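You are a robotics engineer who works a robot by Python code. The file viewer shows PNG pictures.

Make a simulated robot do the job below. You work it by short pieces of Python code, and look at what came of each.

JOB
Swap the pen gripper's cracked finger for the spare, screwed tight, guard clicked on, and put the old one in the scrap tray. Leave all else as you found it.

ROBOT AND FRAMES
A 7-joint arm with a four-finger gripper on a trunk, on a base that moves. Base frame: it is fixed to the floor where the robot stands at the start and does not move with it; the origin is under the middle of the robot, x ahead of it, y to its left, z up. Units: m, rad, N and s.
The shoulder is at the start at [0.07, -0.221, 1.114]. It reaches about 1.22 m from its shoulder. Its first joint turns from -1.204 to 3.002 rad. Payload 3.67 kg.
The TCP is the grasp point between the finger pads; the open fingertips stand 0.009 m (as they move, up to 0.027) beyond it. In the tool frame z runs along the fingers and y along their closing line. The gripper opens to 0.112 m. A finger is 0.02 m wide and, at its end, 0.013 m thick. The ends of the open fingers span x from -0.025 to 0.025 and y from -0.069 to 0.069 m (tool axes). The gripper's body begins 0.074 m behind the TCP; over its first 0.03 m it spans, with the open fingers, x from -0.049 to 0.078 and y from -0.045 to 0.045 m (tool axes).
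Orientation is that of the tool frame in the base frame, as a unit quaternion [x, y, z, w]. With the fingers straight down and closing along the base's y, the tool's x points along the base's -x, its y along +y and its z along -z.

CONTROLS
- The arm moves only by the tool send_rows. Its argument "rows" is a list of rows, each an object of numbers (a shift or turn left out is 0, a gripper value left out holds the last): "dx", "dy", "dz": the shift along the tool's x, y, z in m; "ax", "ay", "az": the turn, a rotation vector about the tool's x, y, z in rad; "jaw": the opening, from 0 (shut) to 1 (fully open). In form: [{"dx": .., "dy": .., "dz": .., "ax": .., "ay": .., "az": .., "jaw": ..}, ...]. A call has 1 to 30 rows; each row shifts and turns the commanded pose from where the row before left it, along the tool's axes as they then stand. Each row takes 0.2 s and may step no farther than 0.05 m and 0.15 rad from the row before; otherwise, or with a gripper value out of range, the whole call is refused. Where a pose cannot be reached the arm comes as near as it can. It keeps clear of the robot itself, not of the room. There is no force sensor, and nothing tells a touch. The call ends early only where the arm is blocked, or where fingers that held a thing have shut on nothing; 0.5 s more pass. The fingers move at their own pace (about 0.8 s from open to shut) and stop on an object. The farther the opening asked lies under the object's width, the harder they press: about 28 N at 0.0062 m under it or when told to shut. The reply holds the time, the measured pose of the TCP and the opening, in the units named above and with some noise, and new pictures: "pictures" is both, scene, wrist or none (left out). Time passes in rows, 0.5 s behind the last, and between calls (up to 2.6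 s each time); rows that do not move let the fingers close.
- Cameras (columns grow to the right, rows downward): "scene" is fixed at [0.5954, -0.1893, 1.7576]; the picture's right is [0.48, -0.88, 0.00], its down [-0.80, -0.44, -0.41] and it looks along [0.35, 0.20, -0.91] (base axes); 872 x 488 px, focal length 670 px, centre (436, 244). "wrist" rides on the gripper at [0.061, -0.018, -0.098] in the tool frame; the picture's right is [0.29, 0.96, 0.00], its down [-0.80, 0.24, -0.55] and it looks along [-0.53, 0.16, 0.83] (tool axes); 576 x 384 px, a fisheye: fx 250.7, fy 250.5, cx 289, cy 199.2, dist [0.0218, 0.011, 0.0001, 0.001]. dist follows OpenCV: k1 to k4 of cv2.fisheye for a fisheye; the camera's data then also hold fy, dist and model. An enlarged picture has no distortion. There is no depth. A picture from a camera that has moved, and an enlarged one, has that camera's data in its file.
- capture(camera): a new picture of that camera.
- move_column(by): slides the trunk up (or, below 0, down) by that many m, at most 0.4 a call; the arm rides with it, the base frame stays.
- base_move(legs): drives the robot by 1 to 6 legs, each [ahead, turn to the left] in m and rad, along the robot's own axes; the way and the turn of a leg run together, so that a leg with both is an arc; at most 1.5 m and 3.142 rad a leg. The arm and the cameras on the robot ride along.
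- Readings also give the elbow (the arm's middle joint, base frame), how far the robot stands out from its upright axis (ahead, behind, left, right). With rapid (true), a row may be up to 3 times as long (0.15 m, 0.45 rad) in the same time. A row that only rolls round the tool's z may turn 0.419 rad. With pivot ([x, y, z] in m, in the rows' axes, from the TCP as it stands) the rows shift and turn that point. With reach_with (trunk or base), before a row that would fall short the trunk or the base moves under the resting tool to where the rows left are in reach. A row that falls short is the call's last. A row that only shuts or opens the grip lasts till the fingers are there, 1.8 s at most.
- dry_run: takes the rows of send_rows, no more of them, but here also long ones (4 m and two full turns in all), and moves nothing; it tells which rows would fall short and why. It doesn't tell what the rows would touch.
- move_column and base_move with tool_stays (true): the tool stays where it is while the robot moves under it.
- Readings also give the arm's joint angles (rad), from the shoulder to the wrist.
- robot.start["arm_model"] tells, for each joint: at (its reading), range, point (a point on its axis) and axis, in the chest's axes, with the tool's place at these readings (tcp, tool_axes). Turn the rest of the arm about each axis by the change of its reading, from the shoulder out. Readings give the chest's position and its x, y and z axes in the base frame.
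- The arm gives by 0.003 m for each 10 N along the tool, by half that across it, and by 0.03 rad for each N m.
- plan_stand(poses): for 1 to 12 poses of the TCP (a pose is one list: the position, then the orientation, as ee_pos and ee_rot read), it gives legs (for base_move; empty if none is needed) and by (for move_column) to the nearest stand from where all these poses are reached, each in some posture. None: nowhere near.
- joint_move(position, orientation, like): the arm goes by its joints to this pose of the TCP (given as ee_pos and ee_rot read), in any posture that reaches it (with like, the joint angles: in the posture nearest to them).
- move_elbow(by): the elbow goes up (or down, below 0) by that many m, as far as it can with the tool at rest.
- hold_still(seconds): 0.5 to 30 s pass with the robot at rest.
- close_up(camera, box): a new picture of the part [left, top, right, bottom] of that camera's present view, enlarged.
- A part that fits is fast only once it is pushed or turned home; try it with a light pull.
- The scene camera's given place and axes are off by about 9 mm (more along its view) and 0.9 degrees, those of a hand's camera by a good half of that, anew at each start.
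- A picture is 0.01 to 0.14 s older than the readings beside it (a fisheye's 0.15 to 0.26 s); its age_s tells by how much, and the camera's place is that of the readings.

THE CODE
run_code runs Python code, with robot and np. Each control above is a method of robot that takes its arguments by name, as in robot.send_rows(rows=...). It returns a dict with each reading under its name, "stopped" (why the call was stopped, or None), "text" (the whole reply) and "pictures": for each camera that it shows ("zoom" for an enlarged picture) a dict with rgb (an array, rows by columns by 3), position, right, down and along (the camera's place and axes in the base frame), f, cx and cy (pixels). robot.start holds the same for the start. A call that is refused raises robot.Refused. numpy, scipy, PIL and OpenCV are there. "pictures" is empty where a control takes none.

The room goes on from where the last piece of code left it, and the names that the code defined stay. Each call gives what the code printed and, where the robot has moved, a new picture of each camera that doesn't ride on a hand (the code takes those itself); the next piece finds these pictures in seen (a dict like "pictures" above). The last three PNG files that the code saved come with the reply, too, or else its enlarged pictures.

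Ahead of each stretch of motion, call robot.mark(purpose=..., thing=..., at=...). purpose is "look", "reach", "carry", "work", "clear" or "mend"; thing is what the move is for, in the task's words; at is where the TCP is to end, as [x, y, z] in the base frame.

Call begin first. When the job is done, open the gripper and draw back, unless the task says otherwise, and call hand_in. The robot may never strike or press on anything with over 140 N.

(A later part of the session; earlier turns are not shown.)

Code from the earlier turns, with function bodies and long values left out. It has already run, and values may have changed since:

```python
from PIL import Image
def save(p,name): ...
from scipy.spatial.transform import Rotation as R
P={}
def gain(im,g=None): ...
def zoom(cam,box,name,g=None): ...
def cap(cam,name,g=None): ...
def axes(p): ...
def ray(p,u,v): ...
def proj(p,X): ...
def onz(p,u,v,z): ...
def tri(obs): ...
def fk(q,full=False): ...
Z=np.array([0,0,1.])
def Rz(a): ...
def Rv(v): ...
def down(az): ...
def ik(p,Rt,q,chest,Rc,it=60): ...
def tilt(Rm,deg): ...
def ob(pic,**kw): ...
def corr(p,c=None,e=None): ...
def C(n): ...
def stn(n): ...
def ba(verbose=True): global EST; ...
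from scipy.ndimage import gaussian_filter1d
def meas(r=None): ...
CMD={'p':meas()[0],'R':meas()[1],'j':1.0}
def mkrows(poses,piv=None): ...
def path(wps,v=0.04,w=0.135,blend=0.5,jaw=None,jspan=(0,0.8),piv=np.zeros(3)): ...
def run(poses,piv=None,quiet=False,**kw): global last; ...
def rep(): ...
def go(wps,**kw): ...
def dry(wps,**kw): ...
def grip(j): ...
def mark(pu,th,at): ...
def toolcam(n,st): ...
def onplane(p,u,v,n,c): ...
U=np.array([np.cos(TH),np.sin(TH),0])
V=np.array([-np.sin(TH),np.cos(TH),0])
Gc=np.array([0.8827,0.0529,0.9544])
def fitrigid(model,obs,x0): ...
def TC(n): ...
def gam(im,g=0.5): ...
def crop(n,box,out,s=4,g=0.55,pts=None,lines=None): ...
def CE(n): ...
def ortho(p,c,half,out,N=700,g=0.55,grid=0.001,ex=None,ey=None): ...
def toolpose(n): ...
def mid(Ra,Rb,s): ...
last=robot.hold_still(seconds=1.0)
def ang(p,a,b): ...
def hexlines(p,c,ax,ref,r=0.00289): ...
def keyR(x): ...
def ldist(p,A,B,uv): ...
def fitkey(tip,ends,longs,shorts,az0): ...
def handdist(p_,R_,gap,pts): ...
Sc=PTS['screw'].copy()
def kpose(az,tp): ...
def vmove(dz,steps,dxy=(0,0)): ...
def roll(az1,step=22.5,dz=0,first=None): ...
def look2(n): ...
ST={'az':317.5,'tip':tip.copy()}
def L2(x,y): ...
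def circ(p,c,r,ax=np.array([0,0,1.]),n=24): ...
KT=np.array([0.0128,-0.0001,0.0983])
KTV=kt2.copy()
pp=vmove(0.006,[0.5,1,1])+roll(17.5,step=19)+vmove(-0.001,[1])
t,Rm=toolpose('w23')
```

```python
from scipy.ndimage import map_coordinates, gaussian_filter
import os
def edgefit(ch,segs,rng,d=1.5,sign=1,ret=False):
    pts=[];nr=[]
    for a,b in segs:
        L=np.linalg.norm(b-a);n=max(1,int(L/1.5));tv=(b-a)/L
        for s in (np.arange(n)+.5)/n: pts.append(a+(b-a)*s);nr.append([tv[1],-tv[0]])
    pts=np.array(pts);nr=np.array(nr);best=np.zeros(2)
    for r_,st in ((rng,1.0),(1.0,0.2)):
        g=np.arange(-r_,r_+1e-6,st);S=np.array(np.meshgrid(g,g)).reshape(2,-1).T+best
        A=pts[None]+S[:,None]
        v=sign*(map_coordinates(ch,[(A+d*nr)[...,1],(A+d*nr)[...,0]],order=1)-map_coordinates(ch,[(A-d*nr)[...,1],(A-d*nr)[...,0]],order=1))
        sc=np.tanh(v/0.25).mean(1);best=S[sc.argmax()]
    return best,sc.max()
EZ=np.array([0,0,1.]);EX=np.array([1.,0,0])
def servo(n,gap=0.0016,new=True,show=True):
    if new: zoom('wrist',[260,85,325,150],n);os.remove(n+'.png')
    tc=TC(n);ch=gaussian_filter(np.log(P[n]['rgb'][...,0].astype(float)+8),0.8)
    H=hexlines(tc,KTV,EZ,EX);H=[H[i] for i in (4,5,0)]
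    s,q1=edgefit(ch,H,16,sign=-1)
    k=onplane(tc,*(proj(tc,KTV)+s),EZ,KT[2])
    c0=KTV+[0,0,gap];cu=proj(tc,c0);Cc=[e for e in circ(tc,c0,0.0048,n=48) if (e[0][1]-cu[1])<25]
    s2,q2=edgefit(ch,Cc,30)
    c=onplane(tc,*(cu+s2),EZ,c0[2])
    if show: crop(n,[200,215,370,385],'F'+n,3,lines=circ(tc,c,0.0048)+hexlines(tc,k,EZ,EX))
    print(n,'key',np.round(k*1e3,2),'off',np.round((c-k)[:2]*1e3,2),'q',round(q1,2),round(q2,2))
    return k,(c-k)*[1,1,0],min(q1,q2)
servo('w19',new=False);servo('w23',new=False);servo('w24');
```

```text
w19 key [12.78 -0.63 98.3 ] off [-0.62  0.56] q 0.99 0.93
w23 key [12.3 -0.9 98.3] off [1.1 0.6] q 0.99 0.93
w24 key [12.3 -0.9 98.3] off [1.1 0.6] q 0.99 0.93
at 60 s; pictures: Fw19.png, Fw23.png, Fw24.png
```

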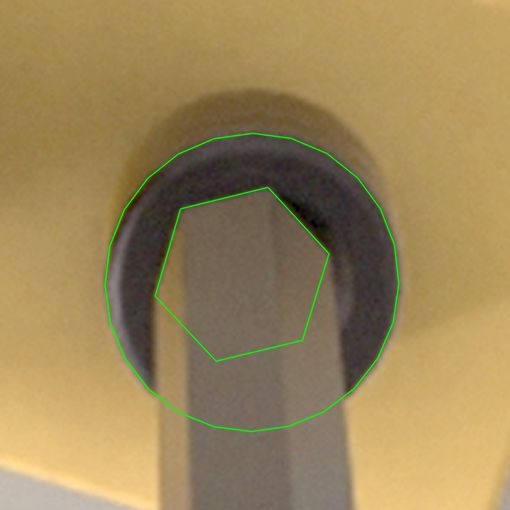

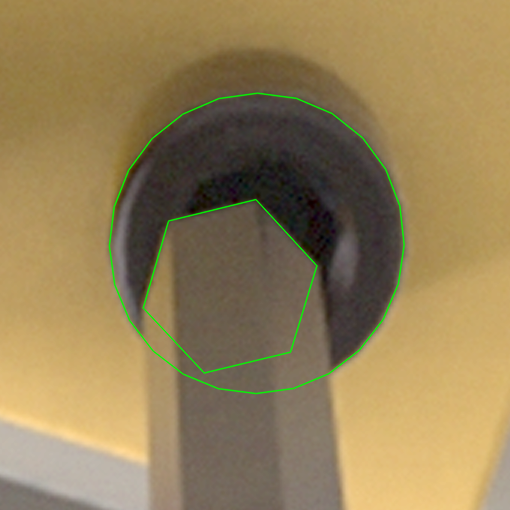

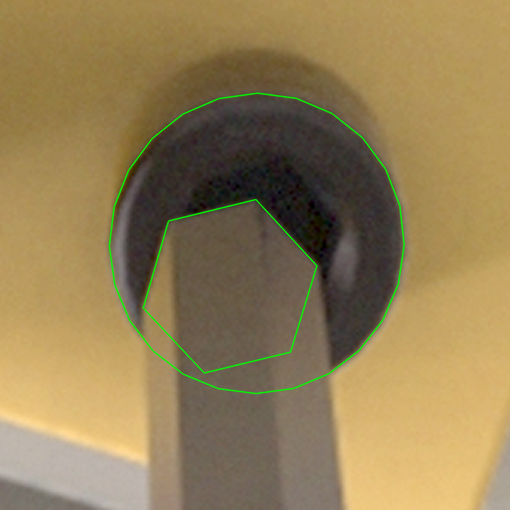

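```python
def headrise(n):
    ch=gaussian_filter(np.log(P[n]['rgb'][...,0].astype(float)+8),0.7);p=C(n)
    cu=proj(p,Sc);Cc=[e for e in circ(p,Sc,0.0048,ax=-EZ,n=48) if (e[0][1]-cu[1])>-14]
    s,q=edgefit(ch,Cc,32,d=1.2);return s,q
HR0=headrise('s18')[0];HRV=proj(C('s18'),Sc+0.001*Z)-proj(C('s18'),Sc)
def rise(n):
    s,q=headrise(n);d=s-HR0;h=d@HRV/(HRV@HRV);print(n,'rise mm',round(h,2),'side px',np.round(d-h*HRV,1),'q',round(q,2));return h
rise('s22')
def seat_and_turn(k,off,az1,dz,depth=0.0055,first=[5,10]):
    global KT
    KT=np.array([k[0],k[1]+0.0003,KT[2]]);ST['tip']=CMD['p']+CMD['R']@KT
    o=CMD['R']@off
    pp=vmove(-0.0005,[1,1],o[:2])+vmove(-(depth-0.0005),[0.4,0.8,1])+roll(az1,step=17,dz=dz,first=first)
    mark('work',THING,pp[-1][0]);run(pp,piv=KT,rapid=True)
def wind(az1,lift=0.0065):
    pp=vmove(lift,[0.5,1,1])+roll(az1,step=19)+vmove(-0.0013,[1,1])
    mark('work',THING,pp[-1][0]);run(pp,piv=KT,rapid=True)
THING='screw of the cracked finger'
k,off,q=servo('w24',new=False,show=False)
seat_and_turn(k,off,322.5,0.00085,depth=0.0052);look2('25');rise('s25');print(ST)
Image.fromarray(np.hstack([gain(P[n]['rgb'][0:340,330:560]) for n in ('s18','s22','s25')])).resize((1380,680),Image.BICUBIC).save('a.png')
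```

```text
s22 rise mm 0.93 side px [-0.1  0. ] q 0.9
w24 key [12.3 -0.9 98.3] off [1.1 0.6] q 0.99 0.93
t 65.6 pos [0.8842 0.022  1.0472] err mm [ 2.  -0.9  1.7] rot err deg [ 0.22 -0.07  0.16] gap 0.005 q [ 2.92  0.85  0.1   1.99 -0.96 -1.16 -1.45] chest z 1.1134
s25 rise mm 1.77 side px [ 0.1 -0. ] q 0.89
{'az': 322.5, 'tip': array([0.8923, 0.0158, 0.9472])}
at 66 s; pictures: scene, L25.png, a.png
```

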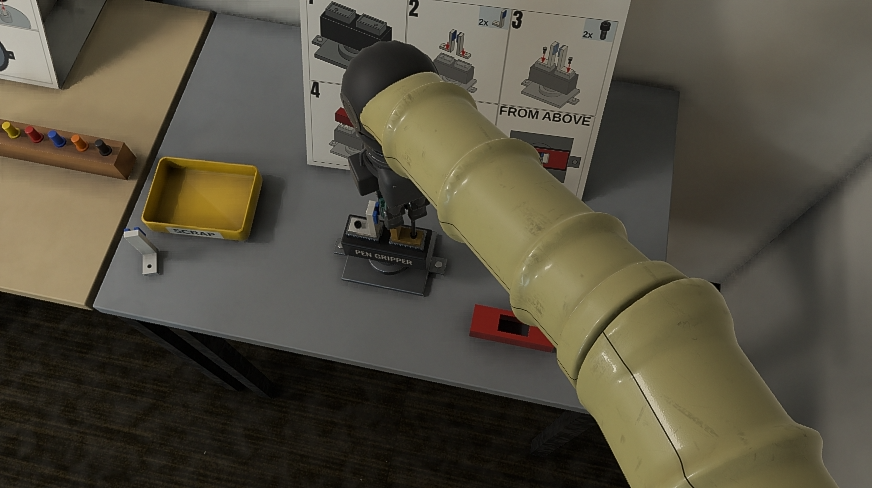

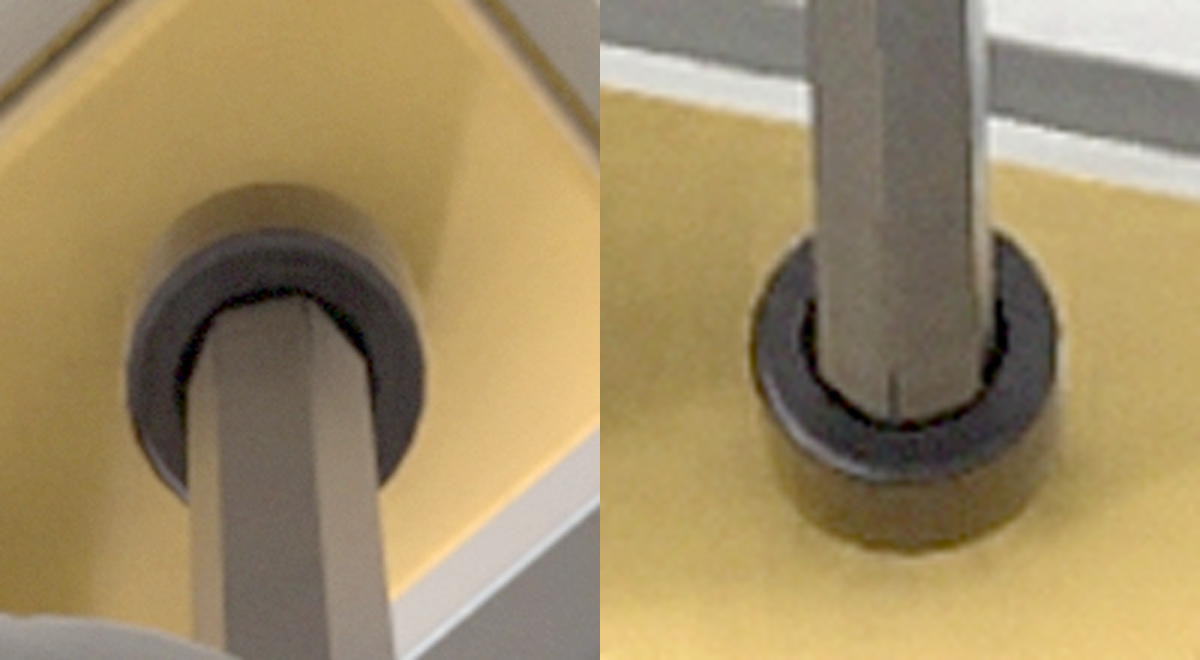

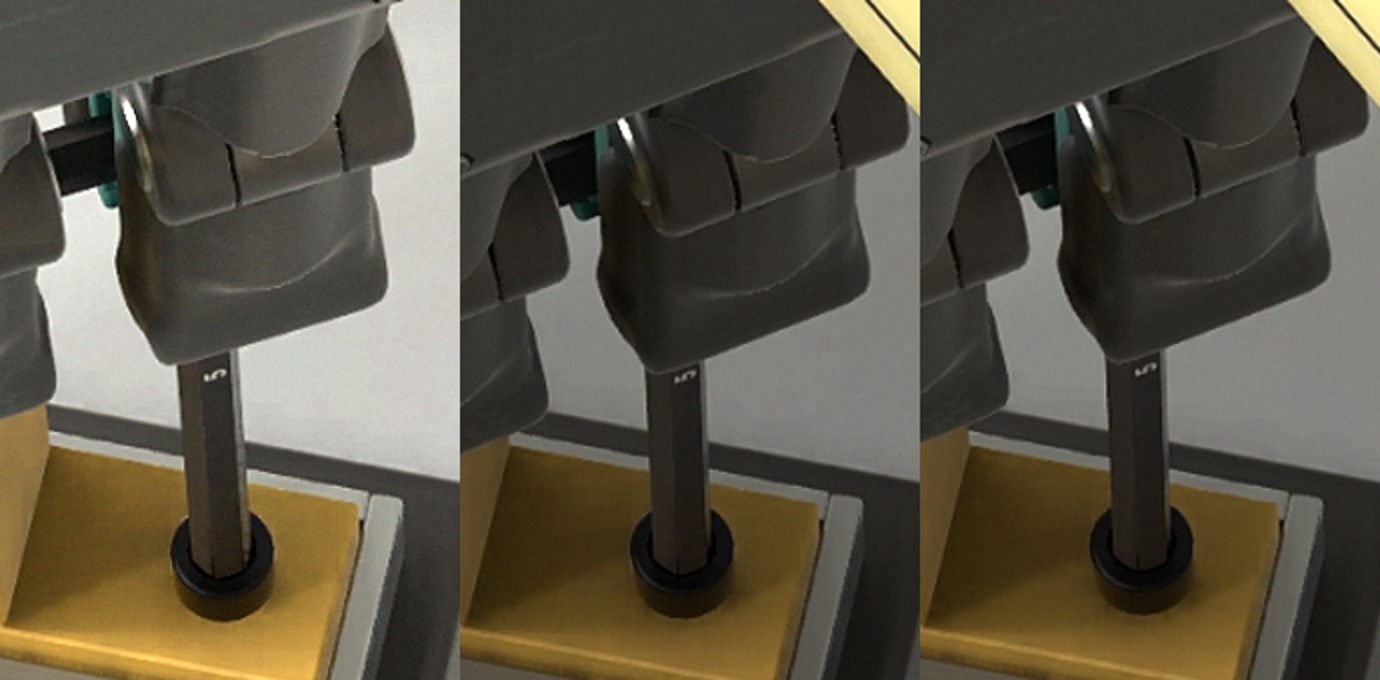

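```python
def seat_and_turn(k,off,az1,dz,depth=0.0052,first=[5,10],step=17):
    global KT,KTV
    KTV=k.copy()
    KT=np.array([k[0]+0.0004,k[1]+0.0003,KT[2]]);ST['tip']=CMD['p']+CMD['R']@KT
    o=CMD['R']@off
    pp=vmove(-0.0005,[1,1],o[:2])+vmove(-(depth-0.0005),[0.4,0.8,1])+roll(az1,step=step,dz=dz,first=first)
    mark('work',THING,pp[-1][0]);run(pp,piv=KT,rapid=True)
KTV=k.copy()
wind(17.5);k,off,q=servo('w26')
assert q>0.7 and np.linalg.norm(off)<0.003
seat_and_turn(k,off,322.5,0.00085);look2('27');rise('s27');print(ST)
```

```text
t 70.2 pos [0.8806 0.0115 1.0511] err mm [-0.2 -0.1  0.4] rot err deg [0.11 0.02 0.33] gap 0.005 q [ 2.55 -0.24 -0.77  2.    0.7  -0.96  2.4 ] chest z 1.1138
w26 key [11.76 -0.77 98.3 ] off [0.99 0.21] q 0.99 0.93
t 75.6 pos [0.8846 0.0221 1.0476] err mm [ 1.3 -0.7  1.2] rot err deg [ 0.11 -0.04  0.2 ] gap 0.005 q [ 2.91  0.85  0.1   1.99 -0.96 -1.16 -1.45] chest z 1.1134
s27 rise mm 1.08 side px [-1.6  0.1] q 0.88
{'az': 322.5, 'tip': array([0.8932, 0.0158, 0.9481])}
at 76 s; pictures: scene, Fw26.png, L27.png
```

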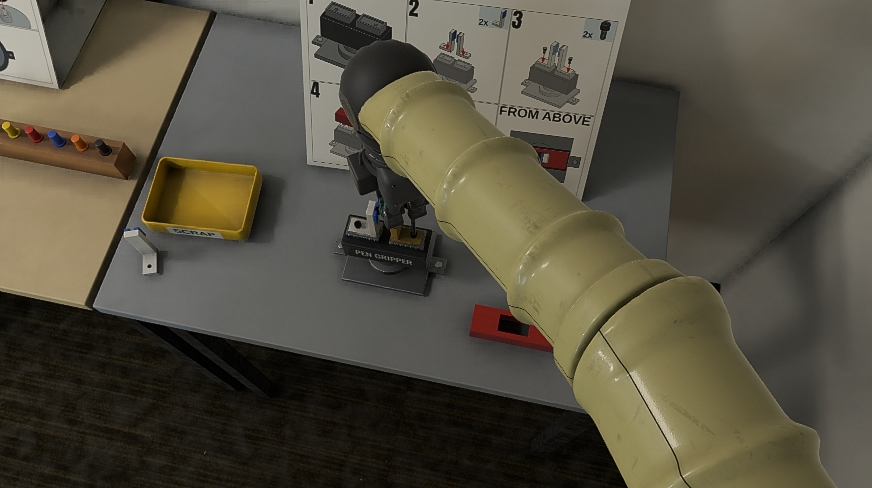

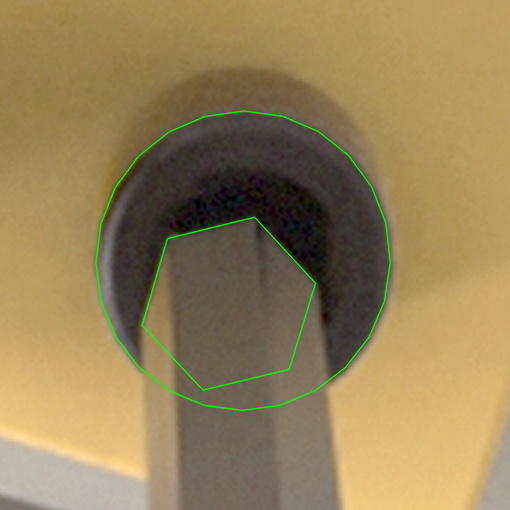

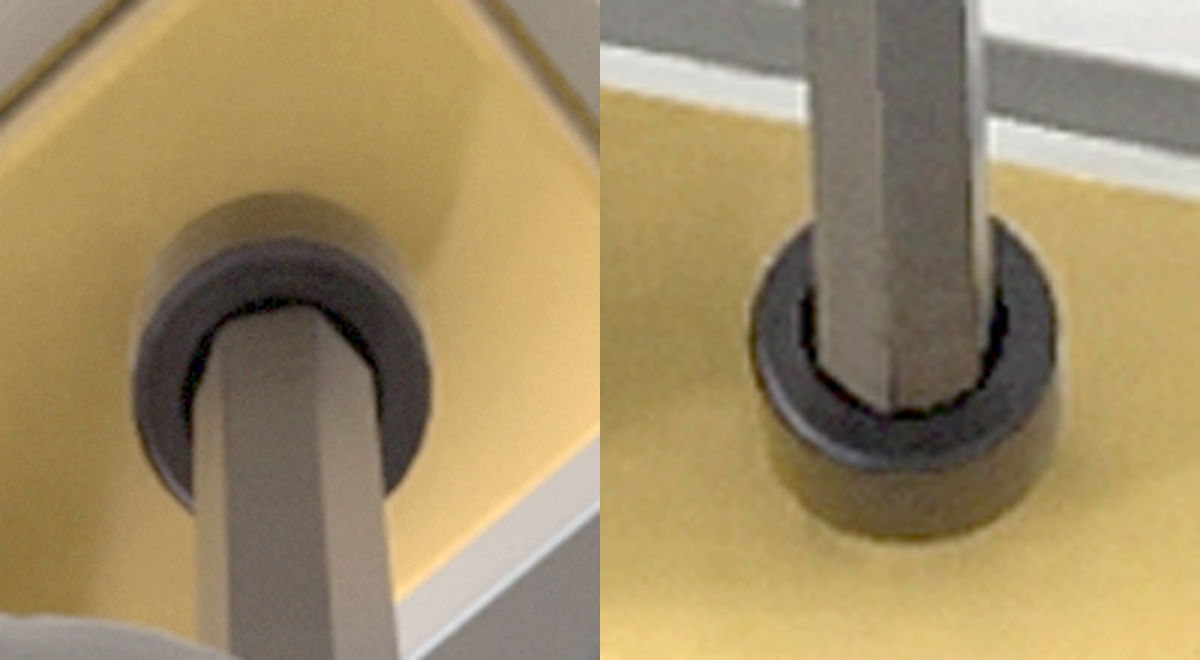

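```python
def rimrow(n):
    im=P[n]['rgb'].astype(float);col=np.log(gaussian_filter1d(im[250:325,438:446,0].mean(1),0.8)+8);g=np.gradient(col)
    ref=np.median(col[66:]);i=np.where(col<ref-0.3)[0].max();s=slice(i-2,i+4);w=np.maximum(g[s],0)**2
    return 250+(np.arange(len(col))[s]*w).sum()/w.sum()
RR0=rimrow('s18')
def rise(n):
    h=(rimrow(n)-RR0)/HRV[1];print(n,'rise mm',round(h,2));return h
print(HRV)
for n in ('s22','s25','s27'):rise(n)
wind(17.5);k,off,q=servo('w28')
assert q>0.7 and np.linalg.norm(off)<0.003
seat_and_turn(k,off,322.5,0.00085);look2('29');rise('s29');print(ST)
```

```text
[-0.1514 -2.1438]
s22 rise mm 0.67
s25 rise mm 1.3
s27 rise mm 2.21
t 80.2 pos [0.8826 0.0106 1.0502] err mm [ 0.8 -1.1 -1.4] rot err deg [0.08 0.24 0.22] gap 0.005 q [ 2.55 -0.23 -0.77  1.99  0.7  -0.96  2.41] chest z 1.1137
w28 key [11.52 -0.7  98.3 ] off [-1.35  0.16] q 0.98 0.93
t 85.5 pos [0.8843 0.0215 1.05  ] err mm [ 2.2 -0.5  2.8] rot err deg [-0.04 -0.11 -0.17] gap 0.005 q [ 2.92  0.86  0.1   1.98 -0.96 -1.17 -1.45] chest z 1.1129
s29 rise mm 0.06
{'az': 322.5, 'tip': array([0.8918, 0.0151, 0.9489])}
at 85 s; pictures: scene, Fw28.png, L29.png
```

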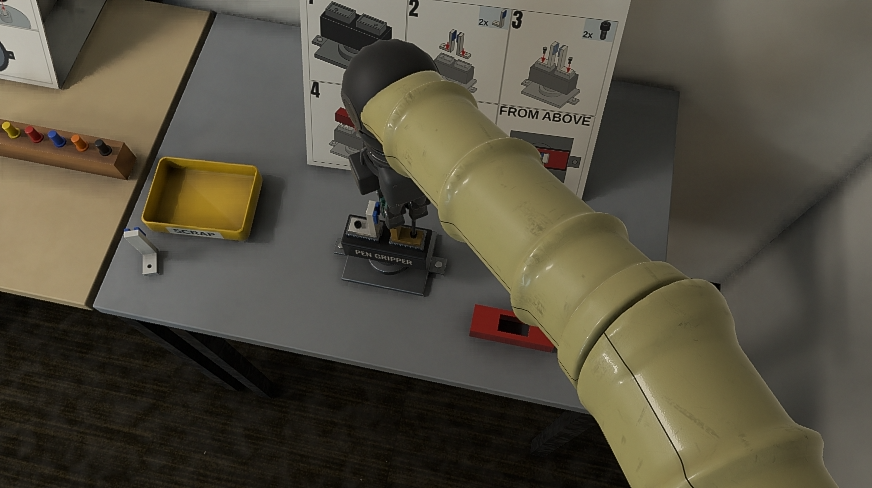

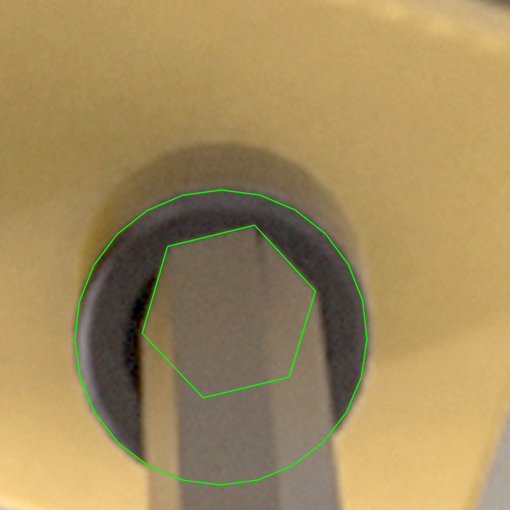

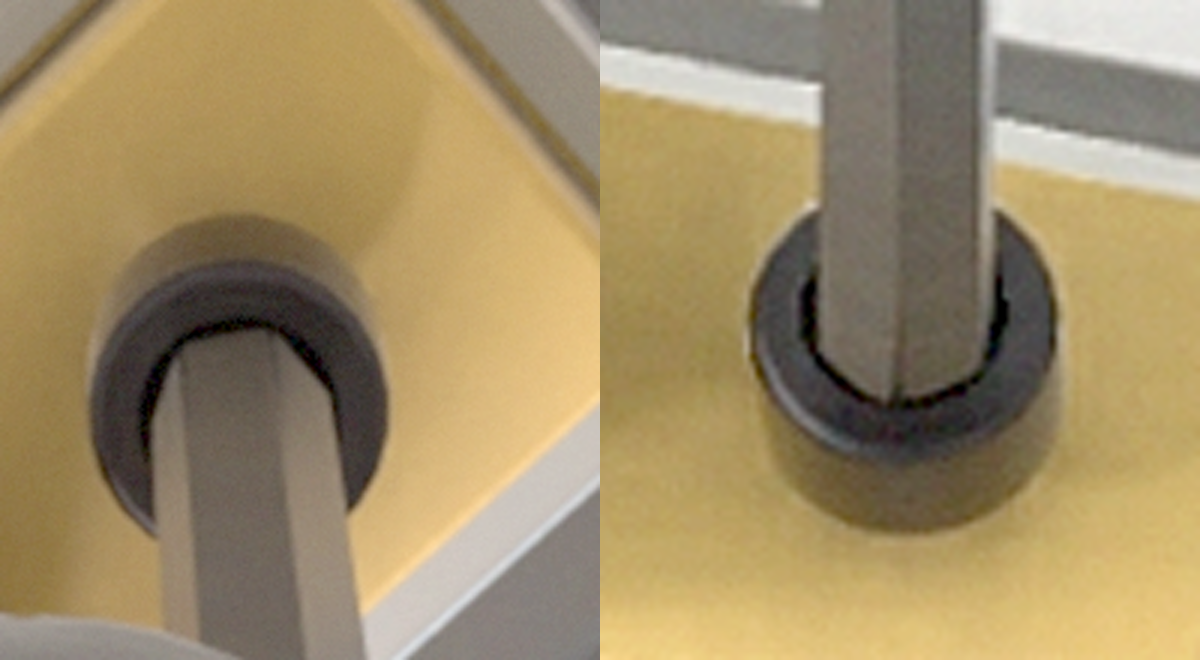

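```python
CEN=np.array([0.8923,0.0158])
def wind(az1,lift=0.0065):
    pp=vmove(lift,[0.5,1,1],CEN-ST['tip'][:2])+roll(az1,step=19)+vmove(-0.0013,[1,1,1,1,1])
    mark('work',THING,pp[-1][0]);run(pp,piv=KT,rapid=True)
def rise(n):
    f=lambda m:gaussian_filter(np.log(P[m]['rgb'][...,0].astype(np.float32)+8),0.8)
    a,b=f('s22'),f(n);yy,xx=np.mgrid[252:303,410:474];m=((xx<421)|(xx>459)|(yy>290));yy,xx=yy[m],xx[m]
    hs=np.arange(-2,12,0.05);c=[np.corrcoef(a[yy,xx],map_coordinates(b,[yy+h*HRV[1],xx+h*HRV[0]],order=1))[0,1] for h in hs]
    h=hs[np.argmax(c)]+0.83;print(n,'rise mm',round(h,2),round(max(c),3));return h
for n in ('s18','s25','s27','s29'):rise(n)
wind(17.5);k,off,q=servo('w30')
assert q>0.7 and np.linalg.norm(off)<0.003
seat_and_turn(k,off,322.5,0.00085);look2('31');rise('s31');print(ST)
```

```text
s18 rise mm 0.03 0.997
s25 rise mm 1.68 0.996
s27 rise mm 2.43 0.997
s29 rise mm 3.28 0.994
t 91.3 pos [0.8818 0.0115 1.0518] err mm [ 0.7 -0.3 -0.6] rot err deg [ 0.37 -0.17  0.22] gap 0.005 q [ 2.56 -0.23 -0.77  2.    0.7  -0.96  2.4 ] chest z 1.1137
w30 key [11.5  -1.12 98.3 ] off [-0.34  0.02] q 0.98 0.94
t 96.8 pos [0.884  0.0219 1.0494] err mm [ 2.1 -0.8  1.3] rot err deg [-0.   -0.36 -0.06] gap 0.005 q [ 2.92  0.86  0.1   1.99 -0.97 -1.16 -1.44] chest z 1.1131
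s31 rise mm 3.88 0.925
{'az': 322.5, 'tip': array([0.8918, 0.0161, 0.9498])}
at 97 s; pictures: scene, Fw30.png, L31.png
```

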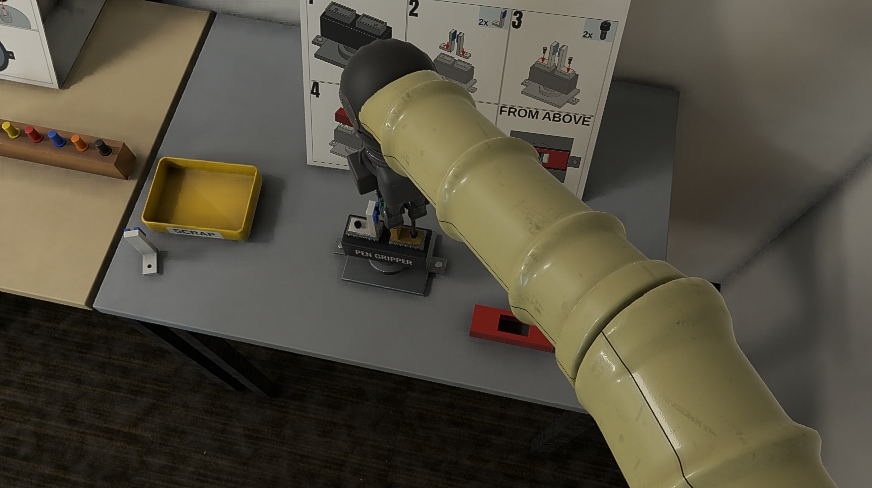

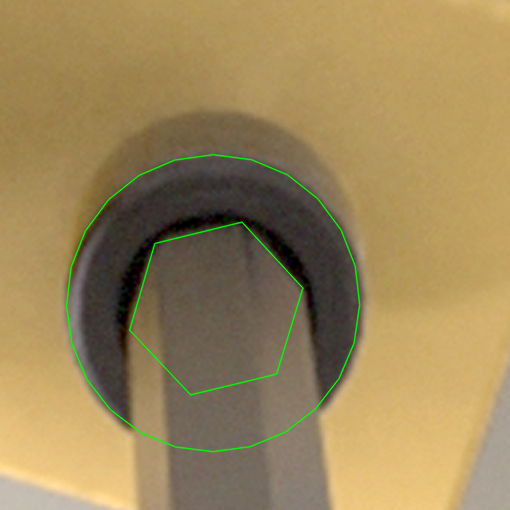

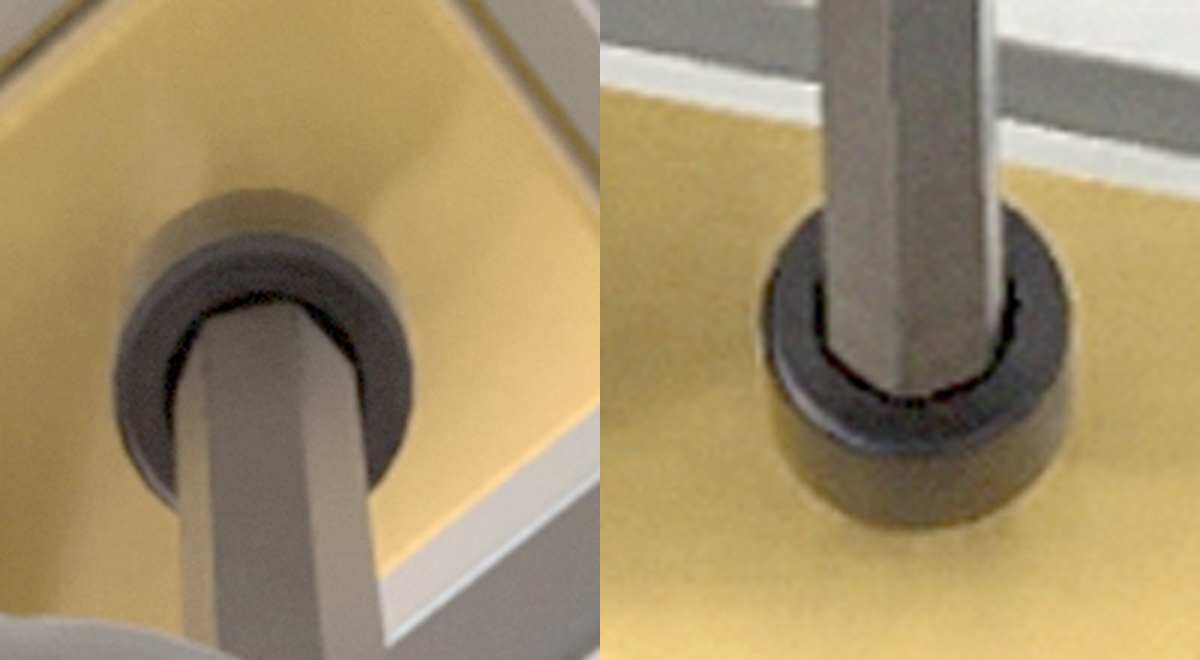

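```python
SL=onz(C('s8'),221.5,194,Sc[2]);print(SL,Sc,np.linalg.norm(SL-Sc),onz(C('s8'),543.5,256.5,Sc[2]))
ims=[]
for i in range(6):
    p=zoom('scene',[330+i*0.37,190+i*0.29,412+i*0.37,260+i*0.29],'tmp');ims.append(ortho(C('tmp'),SL,0.007,None,g=0.5,grid=0).astype(float))
m=np.mean(ims,0);Image.fromarray(np.clip(m*2.6,0,255).astype(np.uint8)).save('a.png')
zoom('wrist',[205,80,385,280],'w31w');
```

```text
[0.8699 0.0882 0.9496] [0.8925 0.0158 0.9496] 0.07582072231304461 [0.892  0.0154 0.9496]
at 97 s; pictures: tmp.png, a.png, w31w.png
```

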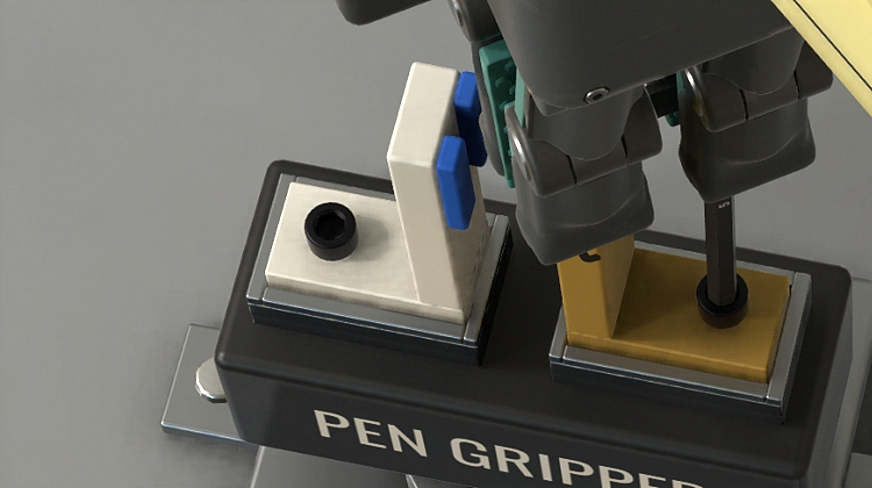

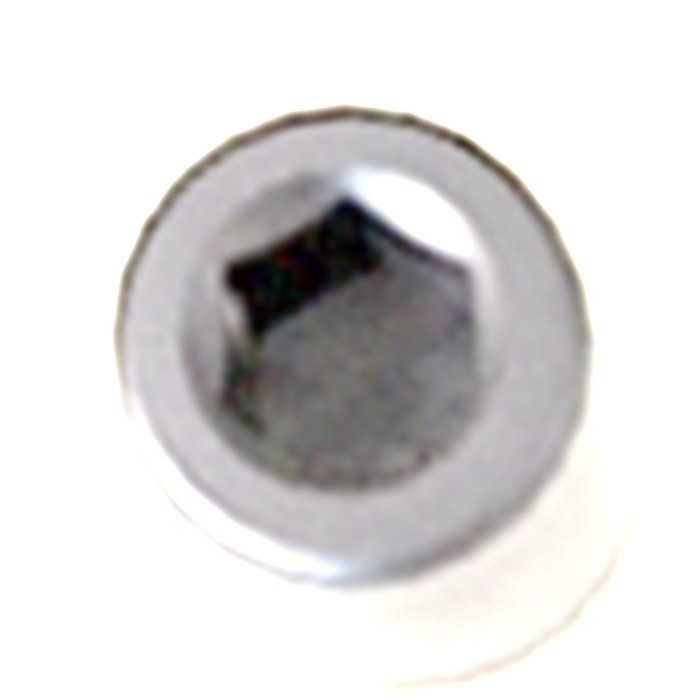

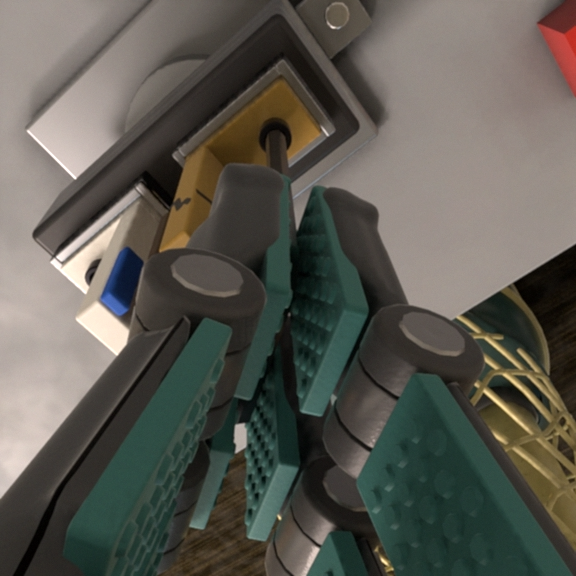

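```python
pp=vmove(0.008,[0.25,0.6,1],CEN-ST['tip'][:2])
mark('carry','hex key',pp[-1][0]);run(pp);look2('32');rise('s32')
```

```text
t 98.4 pos [0.8853 0.0231 1.0528] err mm [ 2.9  0.7 -3.3] rot err deg [ 0.25  0.03 -0.06] gap 0.005 q [ 2.92  0.86  0.1   1.98 -0.96 -1.17 -1.45] chest z 1.1122
s32 rise mm 4.03 0.94
at 98 s; pictures: scene, L32.png
```

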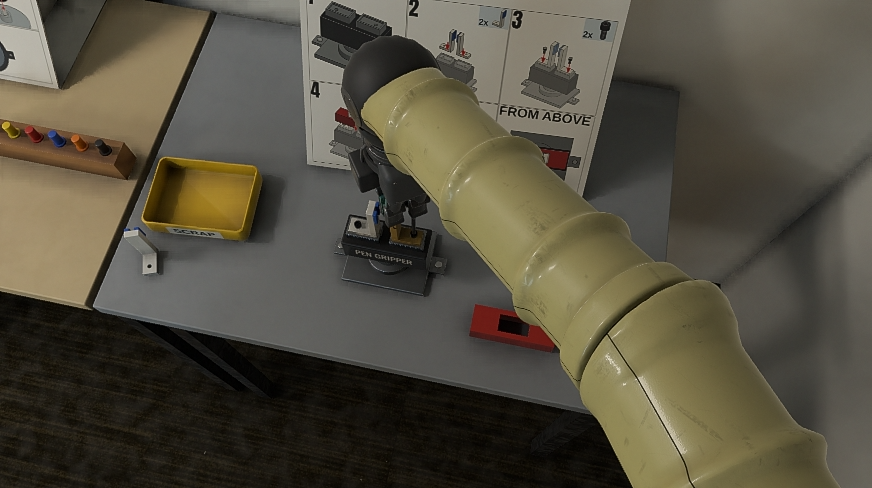

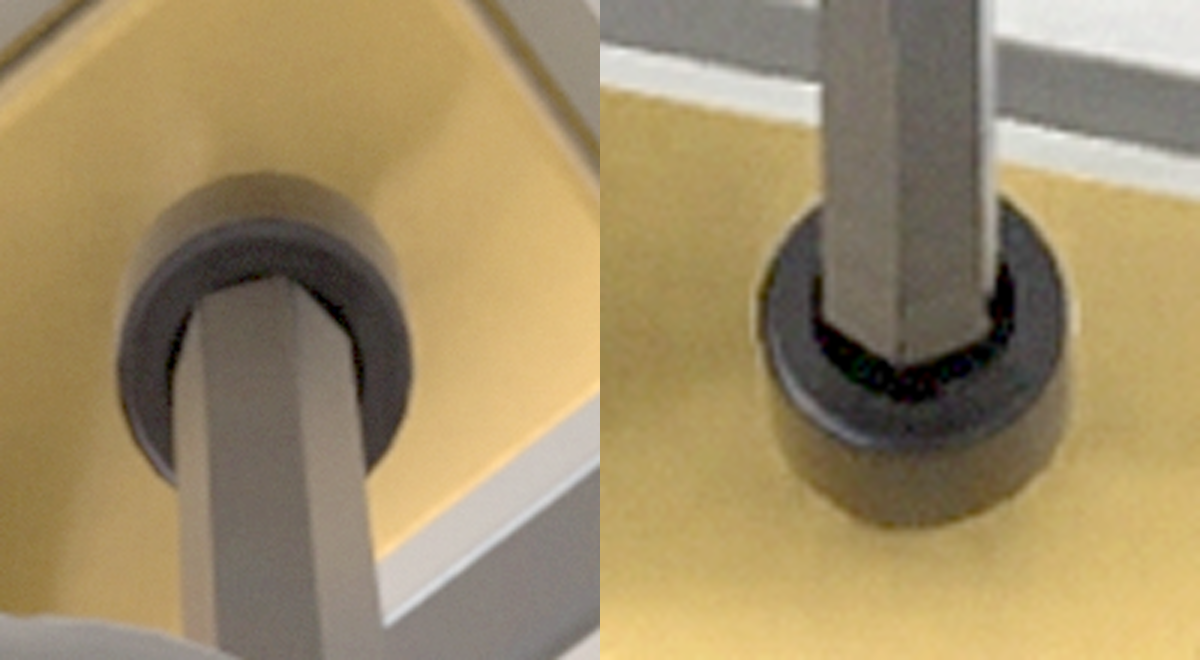

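```python
CENL=CEN+np.array([-0.0221,0.0728])
def kw(az,xy,z): return kpose(az,np.r_[xy,z])[:2]
w=[kw(318,CEN-0.004*U[:2],0.964),kw(295,CEN-0.026*U[:2]+0.006*V[:2],0.964),kw(225,CENL-0.026*U[:2]-0.006*V[:2],0.961),kw(197.5,CENL,0.956)]
pp=path(w,v=0.015,w=0.14,blend=0.6,piv=KT)+[kpose(197.5,np.r_[CENL,z]) for z in (0.953,0.9515,0.9515,0.9515)]
print([np.round([(a+b@KT-Gc)@U,(a+b@KT-Gc)@V],3).tolist() for a,b,_ in pp])
mark('carry','hex key',pp[-1][0]);run(pp);ST={'az':197.5,'tip':np.r_[CENL,0.9515]}
k,off,q=servo('w33',gap=0.0019);zoom('scene',[330,190,412,260],'s33');
```

```text
[[-0.006, -0.038], [-0.014, -0.036], [-0.021, -0.034], [-0.026, -0.031], [-0.028, -0.025], [-0.028, -0.018], [-0.028, -0.011], [-0.028, -0.003], [-0.028, 0.004], [-0.027, 0.011], [-0.027, 0.018], [-0.027, 0.025], [-0.025, 0.031], [-0.019, 0.034], [-0.012, 0.035], [-0.005, 0.037], [-0.001, 0.038], [-0.001, 0.038], [-0.001, 0.038], [-0.001, 0.038], [-0.001, 0.038]]
t 102.7 pos [0.8832 0.0935 1.0475] err mm [ 1.9  0.5 -2.3] rot err deg [-0.02  0.11 -0.01] gap 0.005 q [ 2.8   0.33 -0.13  1.94 -0.36 -0.84  0.33] chest z 1.1144
w33 key [11.51 -0.72 98.3 ] off [ 0.78 -1.09] q 1.0 0.98
at 103 s; pictures: scene, Fw33.png, s33.png
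```

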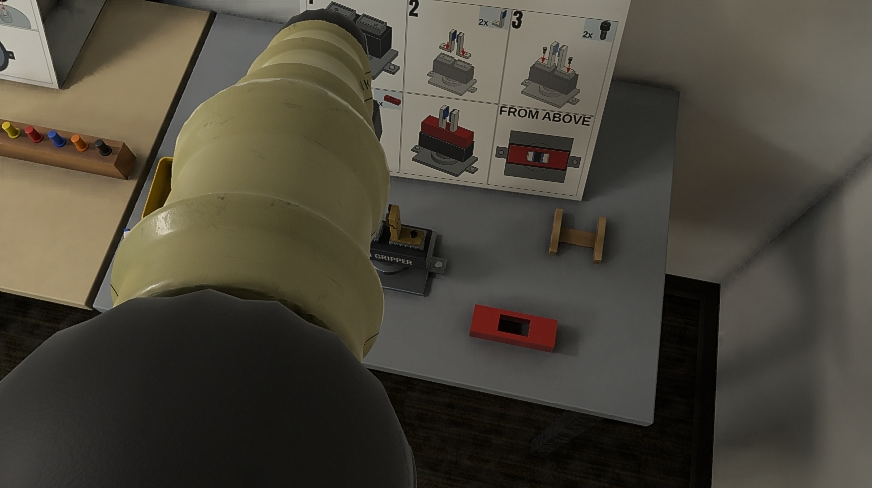

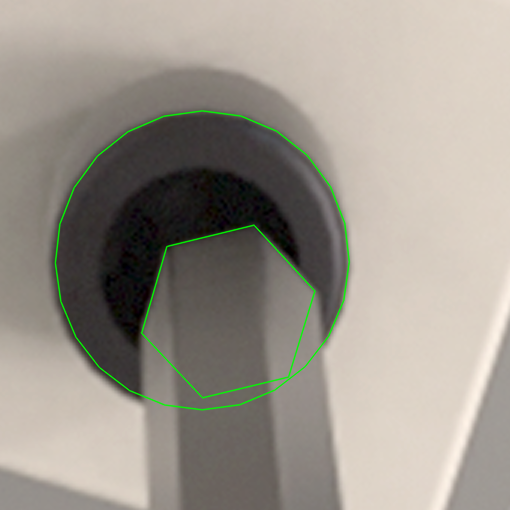

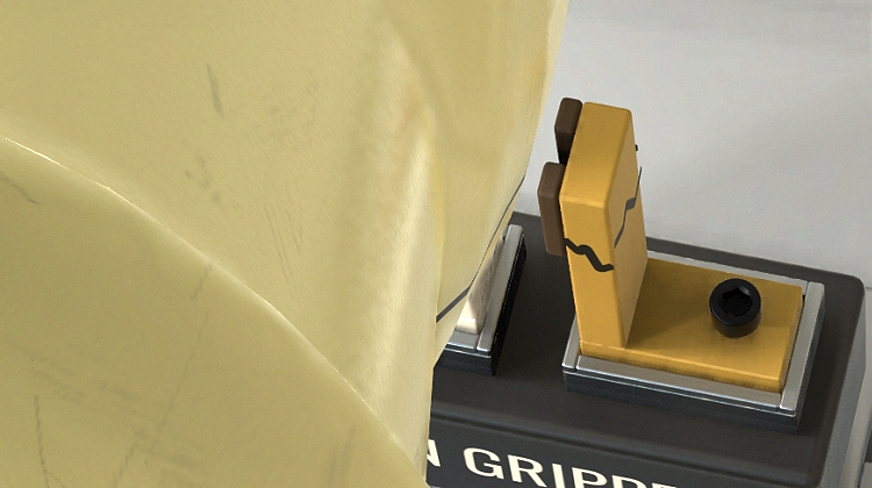

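```python
def settle(n=2):
    global last
    E=[]
    for i in range(n):
        last=robot.hold_still(seconds=0.5);E.append(meas()[0]-CMD['p'])
        r=robot.capture(camera='wrist');P['_']=r['pictures']['wrist'];P['_']['cam']='wrist';E.append(toolpose('_')[0]-CMD['p'])
    print('t',last['time_s'],'err mm',np.round(np.array(E)*1e3,1).tolist(),'mean',np.round(np.mean(E,0)*1e3,1),last['chest axes'][2]);return np.mean(E,0)
print(toolpose('w33')[0]-CMD['p']);e=settle(2)
k,off,q=servo('w34',gap=0.0019+e[2])
```

```text
[ 0.0005  0.0006 -0.0016]
t 103.7 err mm [[2.0, 0.5, -2.3], [0.5, 0.6, -1.6], [2.0, 0.5, -2.3], [0.5, 0.6, -1.6]] mean [ 1.3  0.6 -1.9] [0.0001, -0.0003, 1.0]
w34 key [11.5  -0.71 98.3 ] off [ 1.3  -1.27] q 1.0 0.99
at 104 s; pictures: scene, Fw34.png
```

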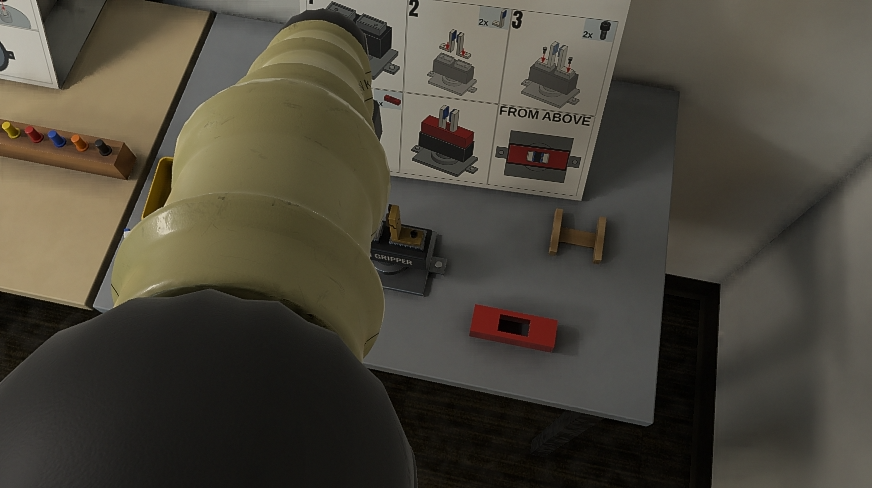

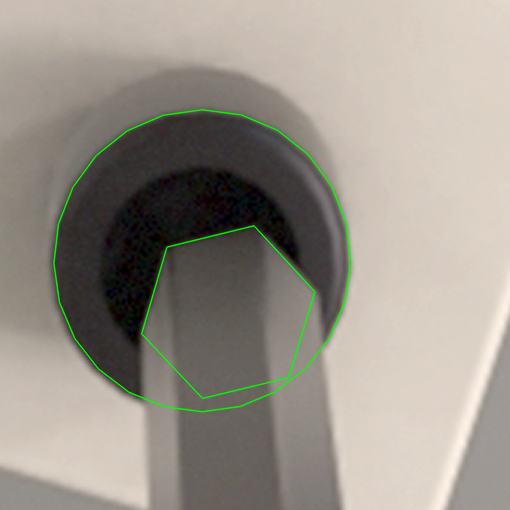

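```python
for n in ['18','19','20','21','22','23','25','26','27','28','29','30','31','32','34']:
    t_,R_=toolpose('w'+n);print(n,t_+R_@KT)
Image.fromarray(np.hstack([gain(P[n]['rgb'][100:340,360:540]) for n in ('s18','s31','s32')])).resize((1350,600),Image.BICUBIC).save('a.png')
zoom('wrist',[215,40,395,220],'w34w');
```

```text
18 [0.893  0.0165 0.9465]
19 [0.8925 0.0165 0.9517]
20 [0.8917 0.0172 0.9472]
21 [0.8915 0.0173 0.9473]
22 [0.8928 0.0161 0.9484]
23 [0.8918 0.0152 0.9533]
25 [0.8937 0.0163 0.9498]
26 [0.8909 0.016  0.9534]
27 [0.8928 0.0166 0.9492]
28 [0.8933 0.0169 0.9517]
29 [0.894  0.0149 0.9504]
30 [0.8924 0.0166 0.9521]
31 [0.8929 0.0162 0.9498]
32 [0.8933 0.0163 0.954 ]
34 [0.8705 0.0896 0.9499]
at 104 s; pictures: a.png, w34w.png
```

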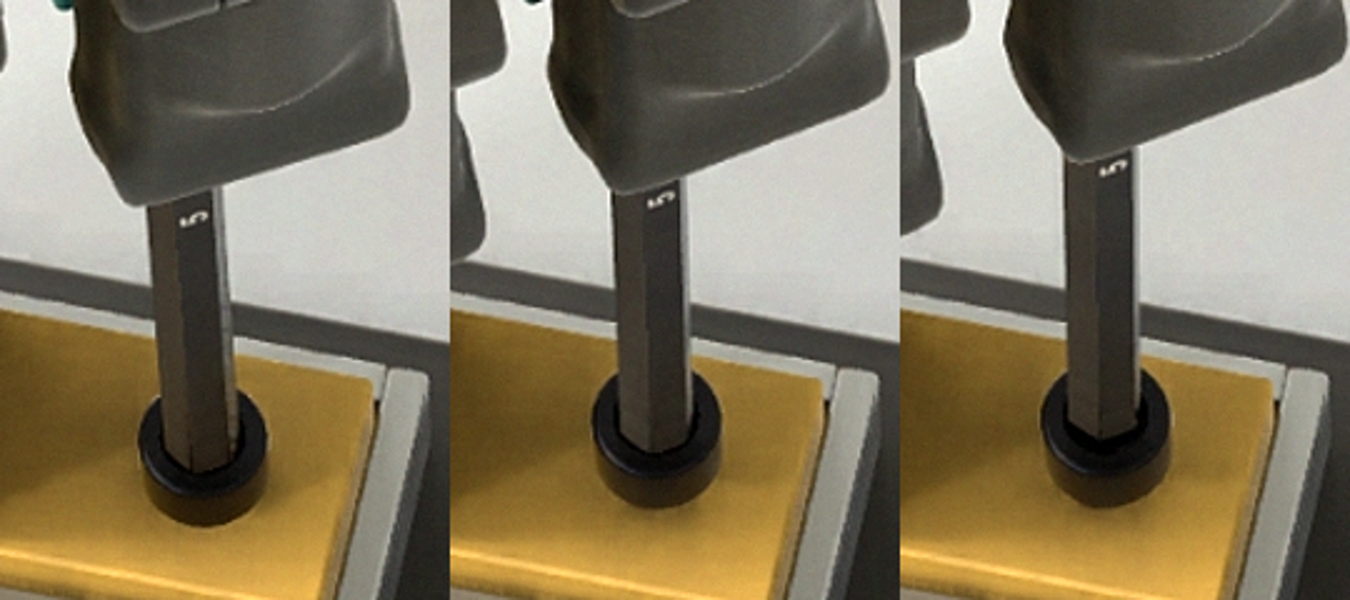

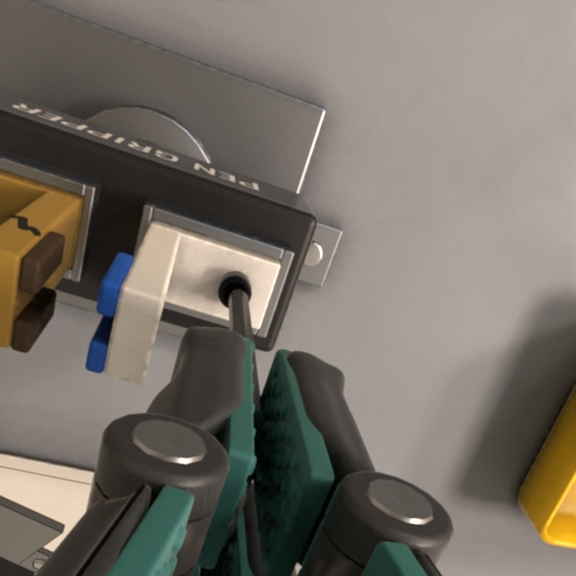

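```python
o=CMD['R']@np.array([0.00108,-0.0012,0])
pp=vmove(0,[1,1],o[:2])+vmove(-0.0048,[0.35,0.7,1])
mark('carry','hex key',pp[-1][0]);run(pp);look2('35');t_,R_=toolpose('w35');print(t_+R_@KT)
```

```text
t 104.9 pos [0.8827 0.093  1.0475] err mm [2.1 1.5 2.5] rot err deg [ 0.24 -0.08  0.11] gap 0.005 q [ 2.8   0.33 -0.13  1.95 -0.36 -0.83  0.33] chest z 1.1146
[0.8708 0.089  0.9499]
at 105 s; pictures: scene, L35.png
```

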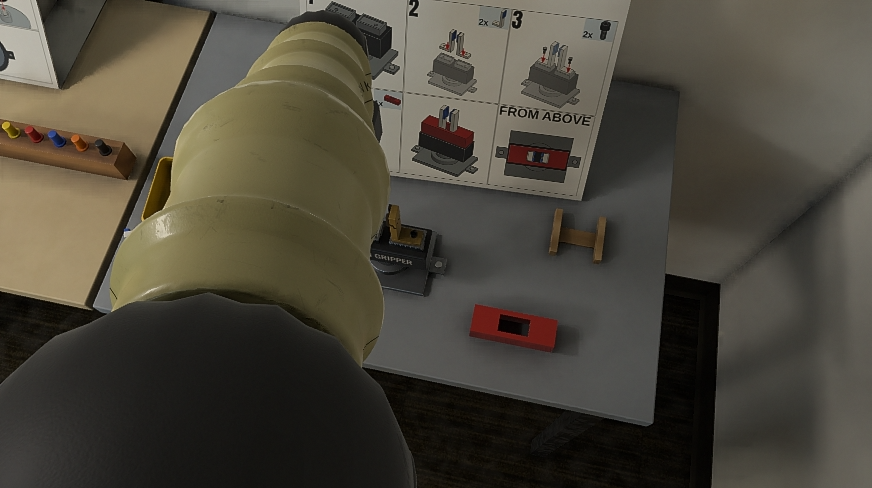

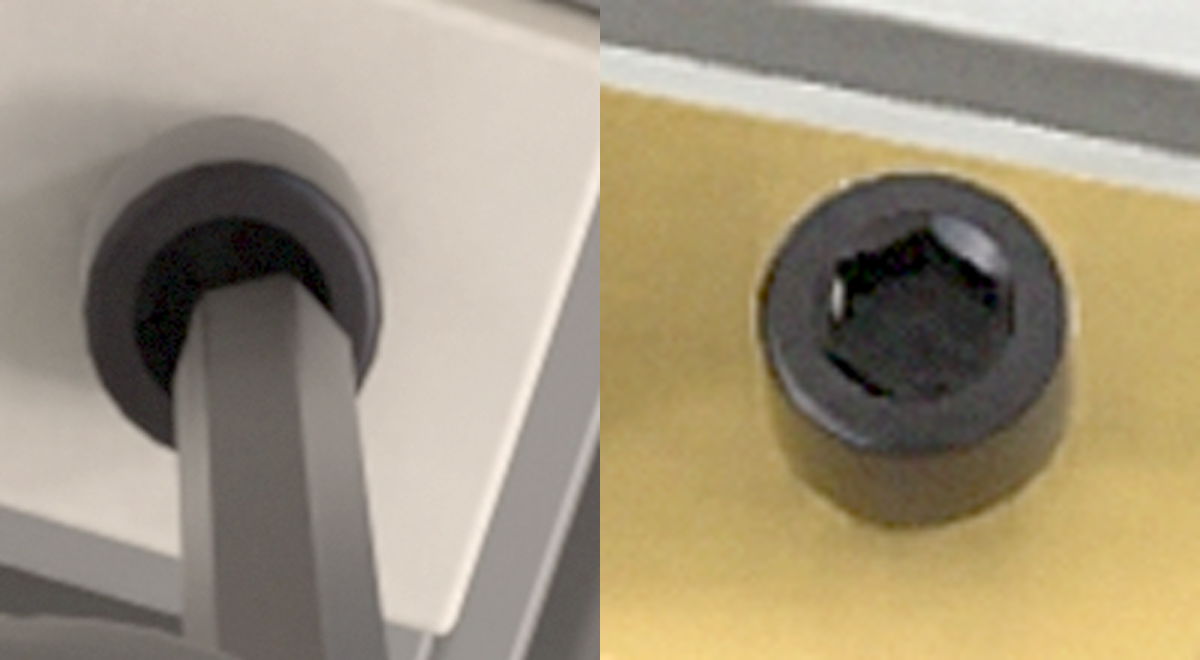

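```python
pp=vmove(0.0075,[0.5,1,1])
mark('mend','hex key',pp[-1][0]);run(pp)
zoom('wrist',[260,85,325,150],'w36');t_,R_=toolpose('w36');g=((t_+R_@KT)[2]+meas()[0][2]-KT[2])/2-0.9496;print(g)
k,off,q=servo('w36',gap=g)
```

```text
t 105.6 pos [0.8808 0.0929 1.049 ] err mm [ 0.2  1.4 -3.5] rot err deg [0.21 0.15 0.11] gap 0.005 q [ 2.81  0.33 -0.13  1.95 -0.35 -0.84  0.33] chest z 1.1141
0.0012368584690696238
w36 key [11.49 -0.61 98.3 ] off [ 0.79 -0.99] q 1.0 0.99
at 106 s; pictures: scene, Fw36.png
```

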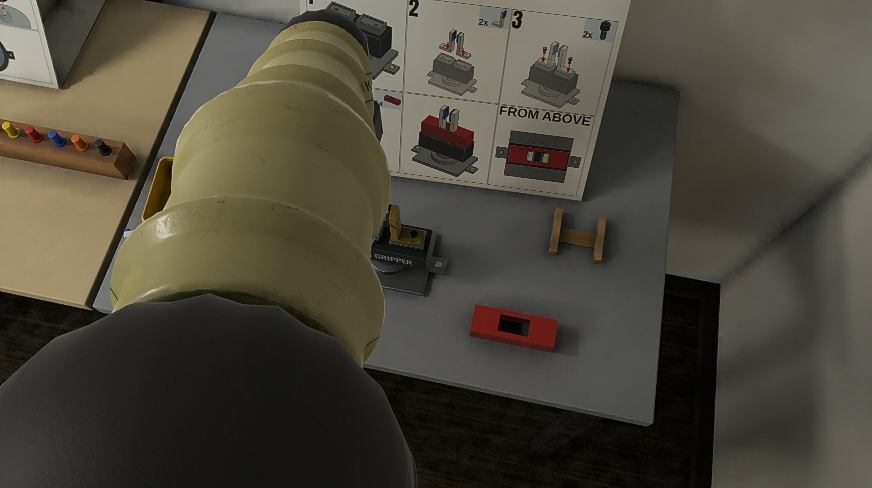

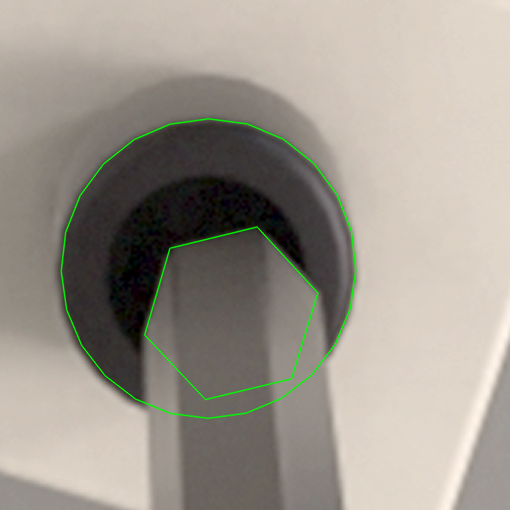

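```python
def gapnow(n,top):
    t_,R_=toolpose(n);return ((t_+R_@KT)[2]+meas()[0][2]-KT[2])/2-top
o=CMD['R']@off
pp=vmove(0.0008,[1,1],o[:2])
mark('carry','hex key',pp[-1][0]);run(pp)
zoom('wrist',[260,85,325,150],'w37');g=gapnow('w37',0.9496);print(g)
k,off,q=servo('w37',gap=g)
```

```text
t 106.2 pos [0.8813 0.09   1.0506] err mm [ 1.1 -0.3 -2.7] rot err deg [0.1  0.13 0.11] gap 0.005 q [ 2.81  0.33 -0.13  1.95 -0.35 -0.84  0.33] chest z 1.1143
0.0023236831572157612
w37 key [11.51 -0.66 98.3 ] off [ 0.07 -0.02] q 1.0 0.99
at 106 s; pictures: scene, Fw37.png
```

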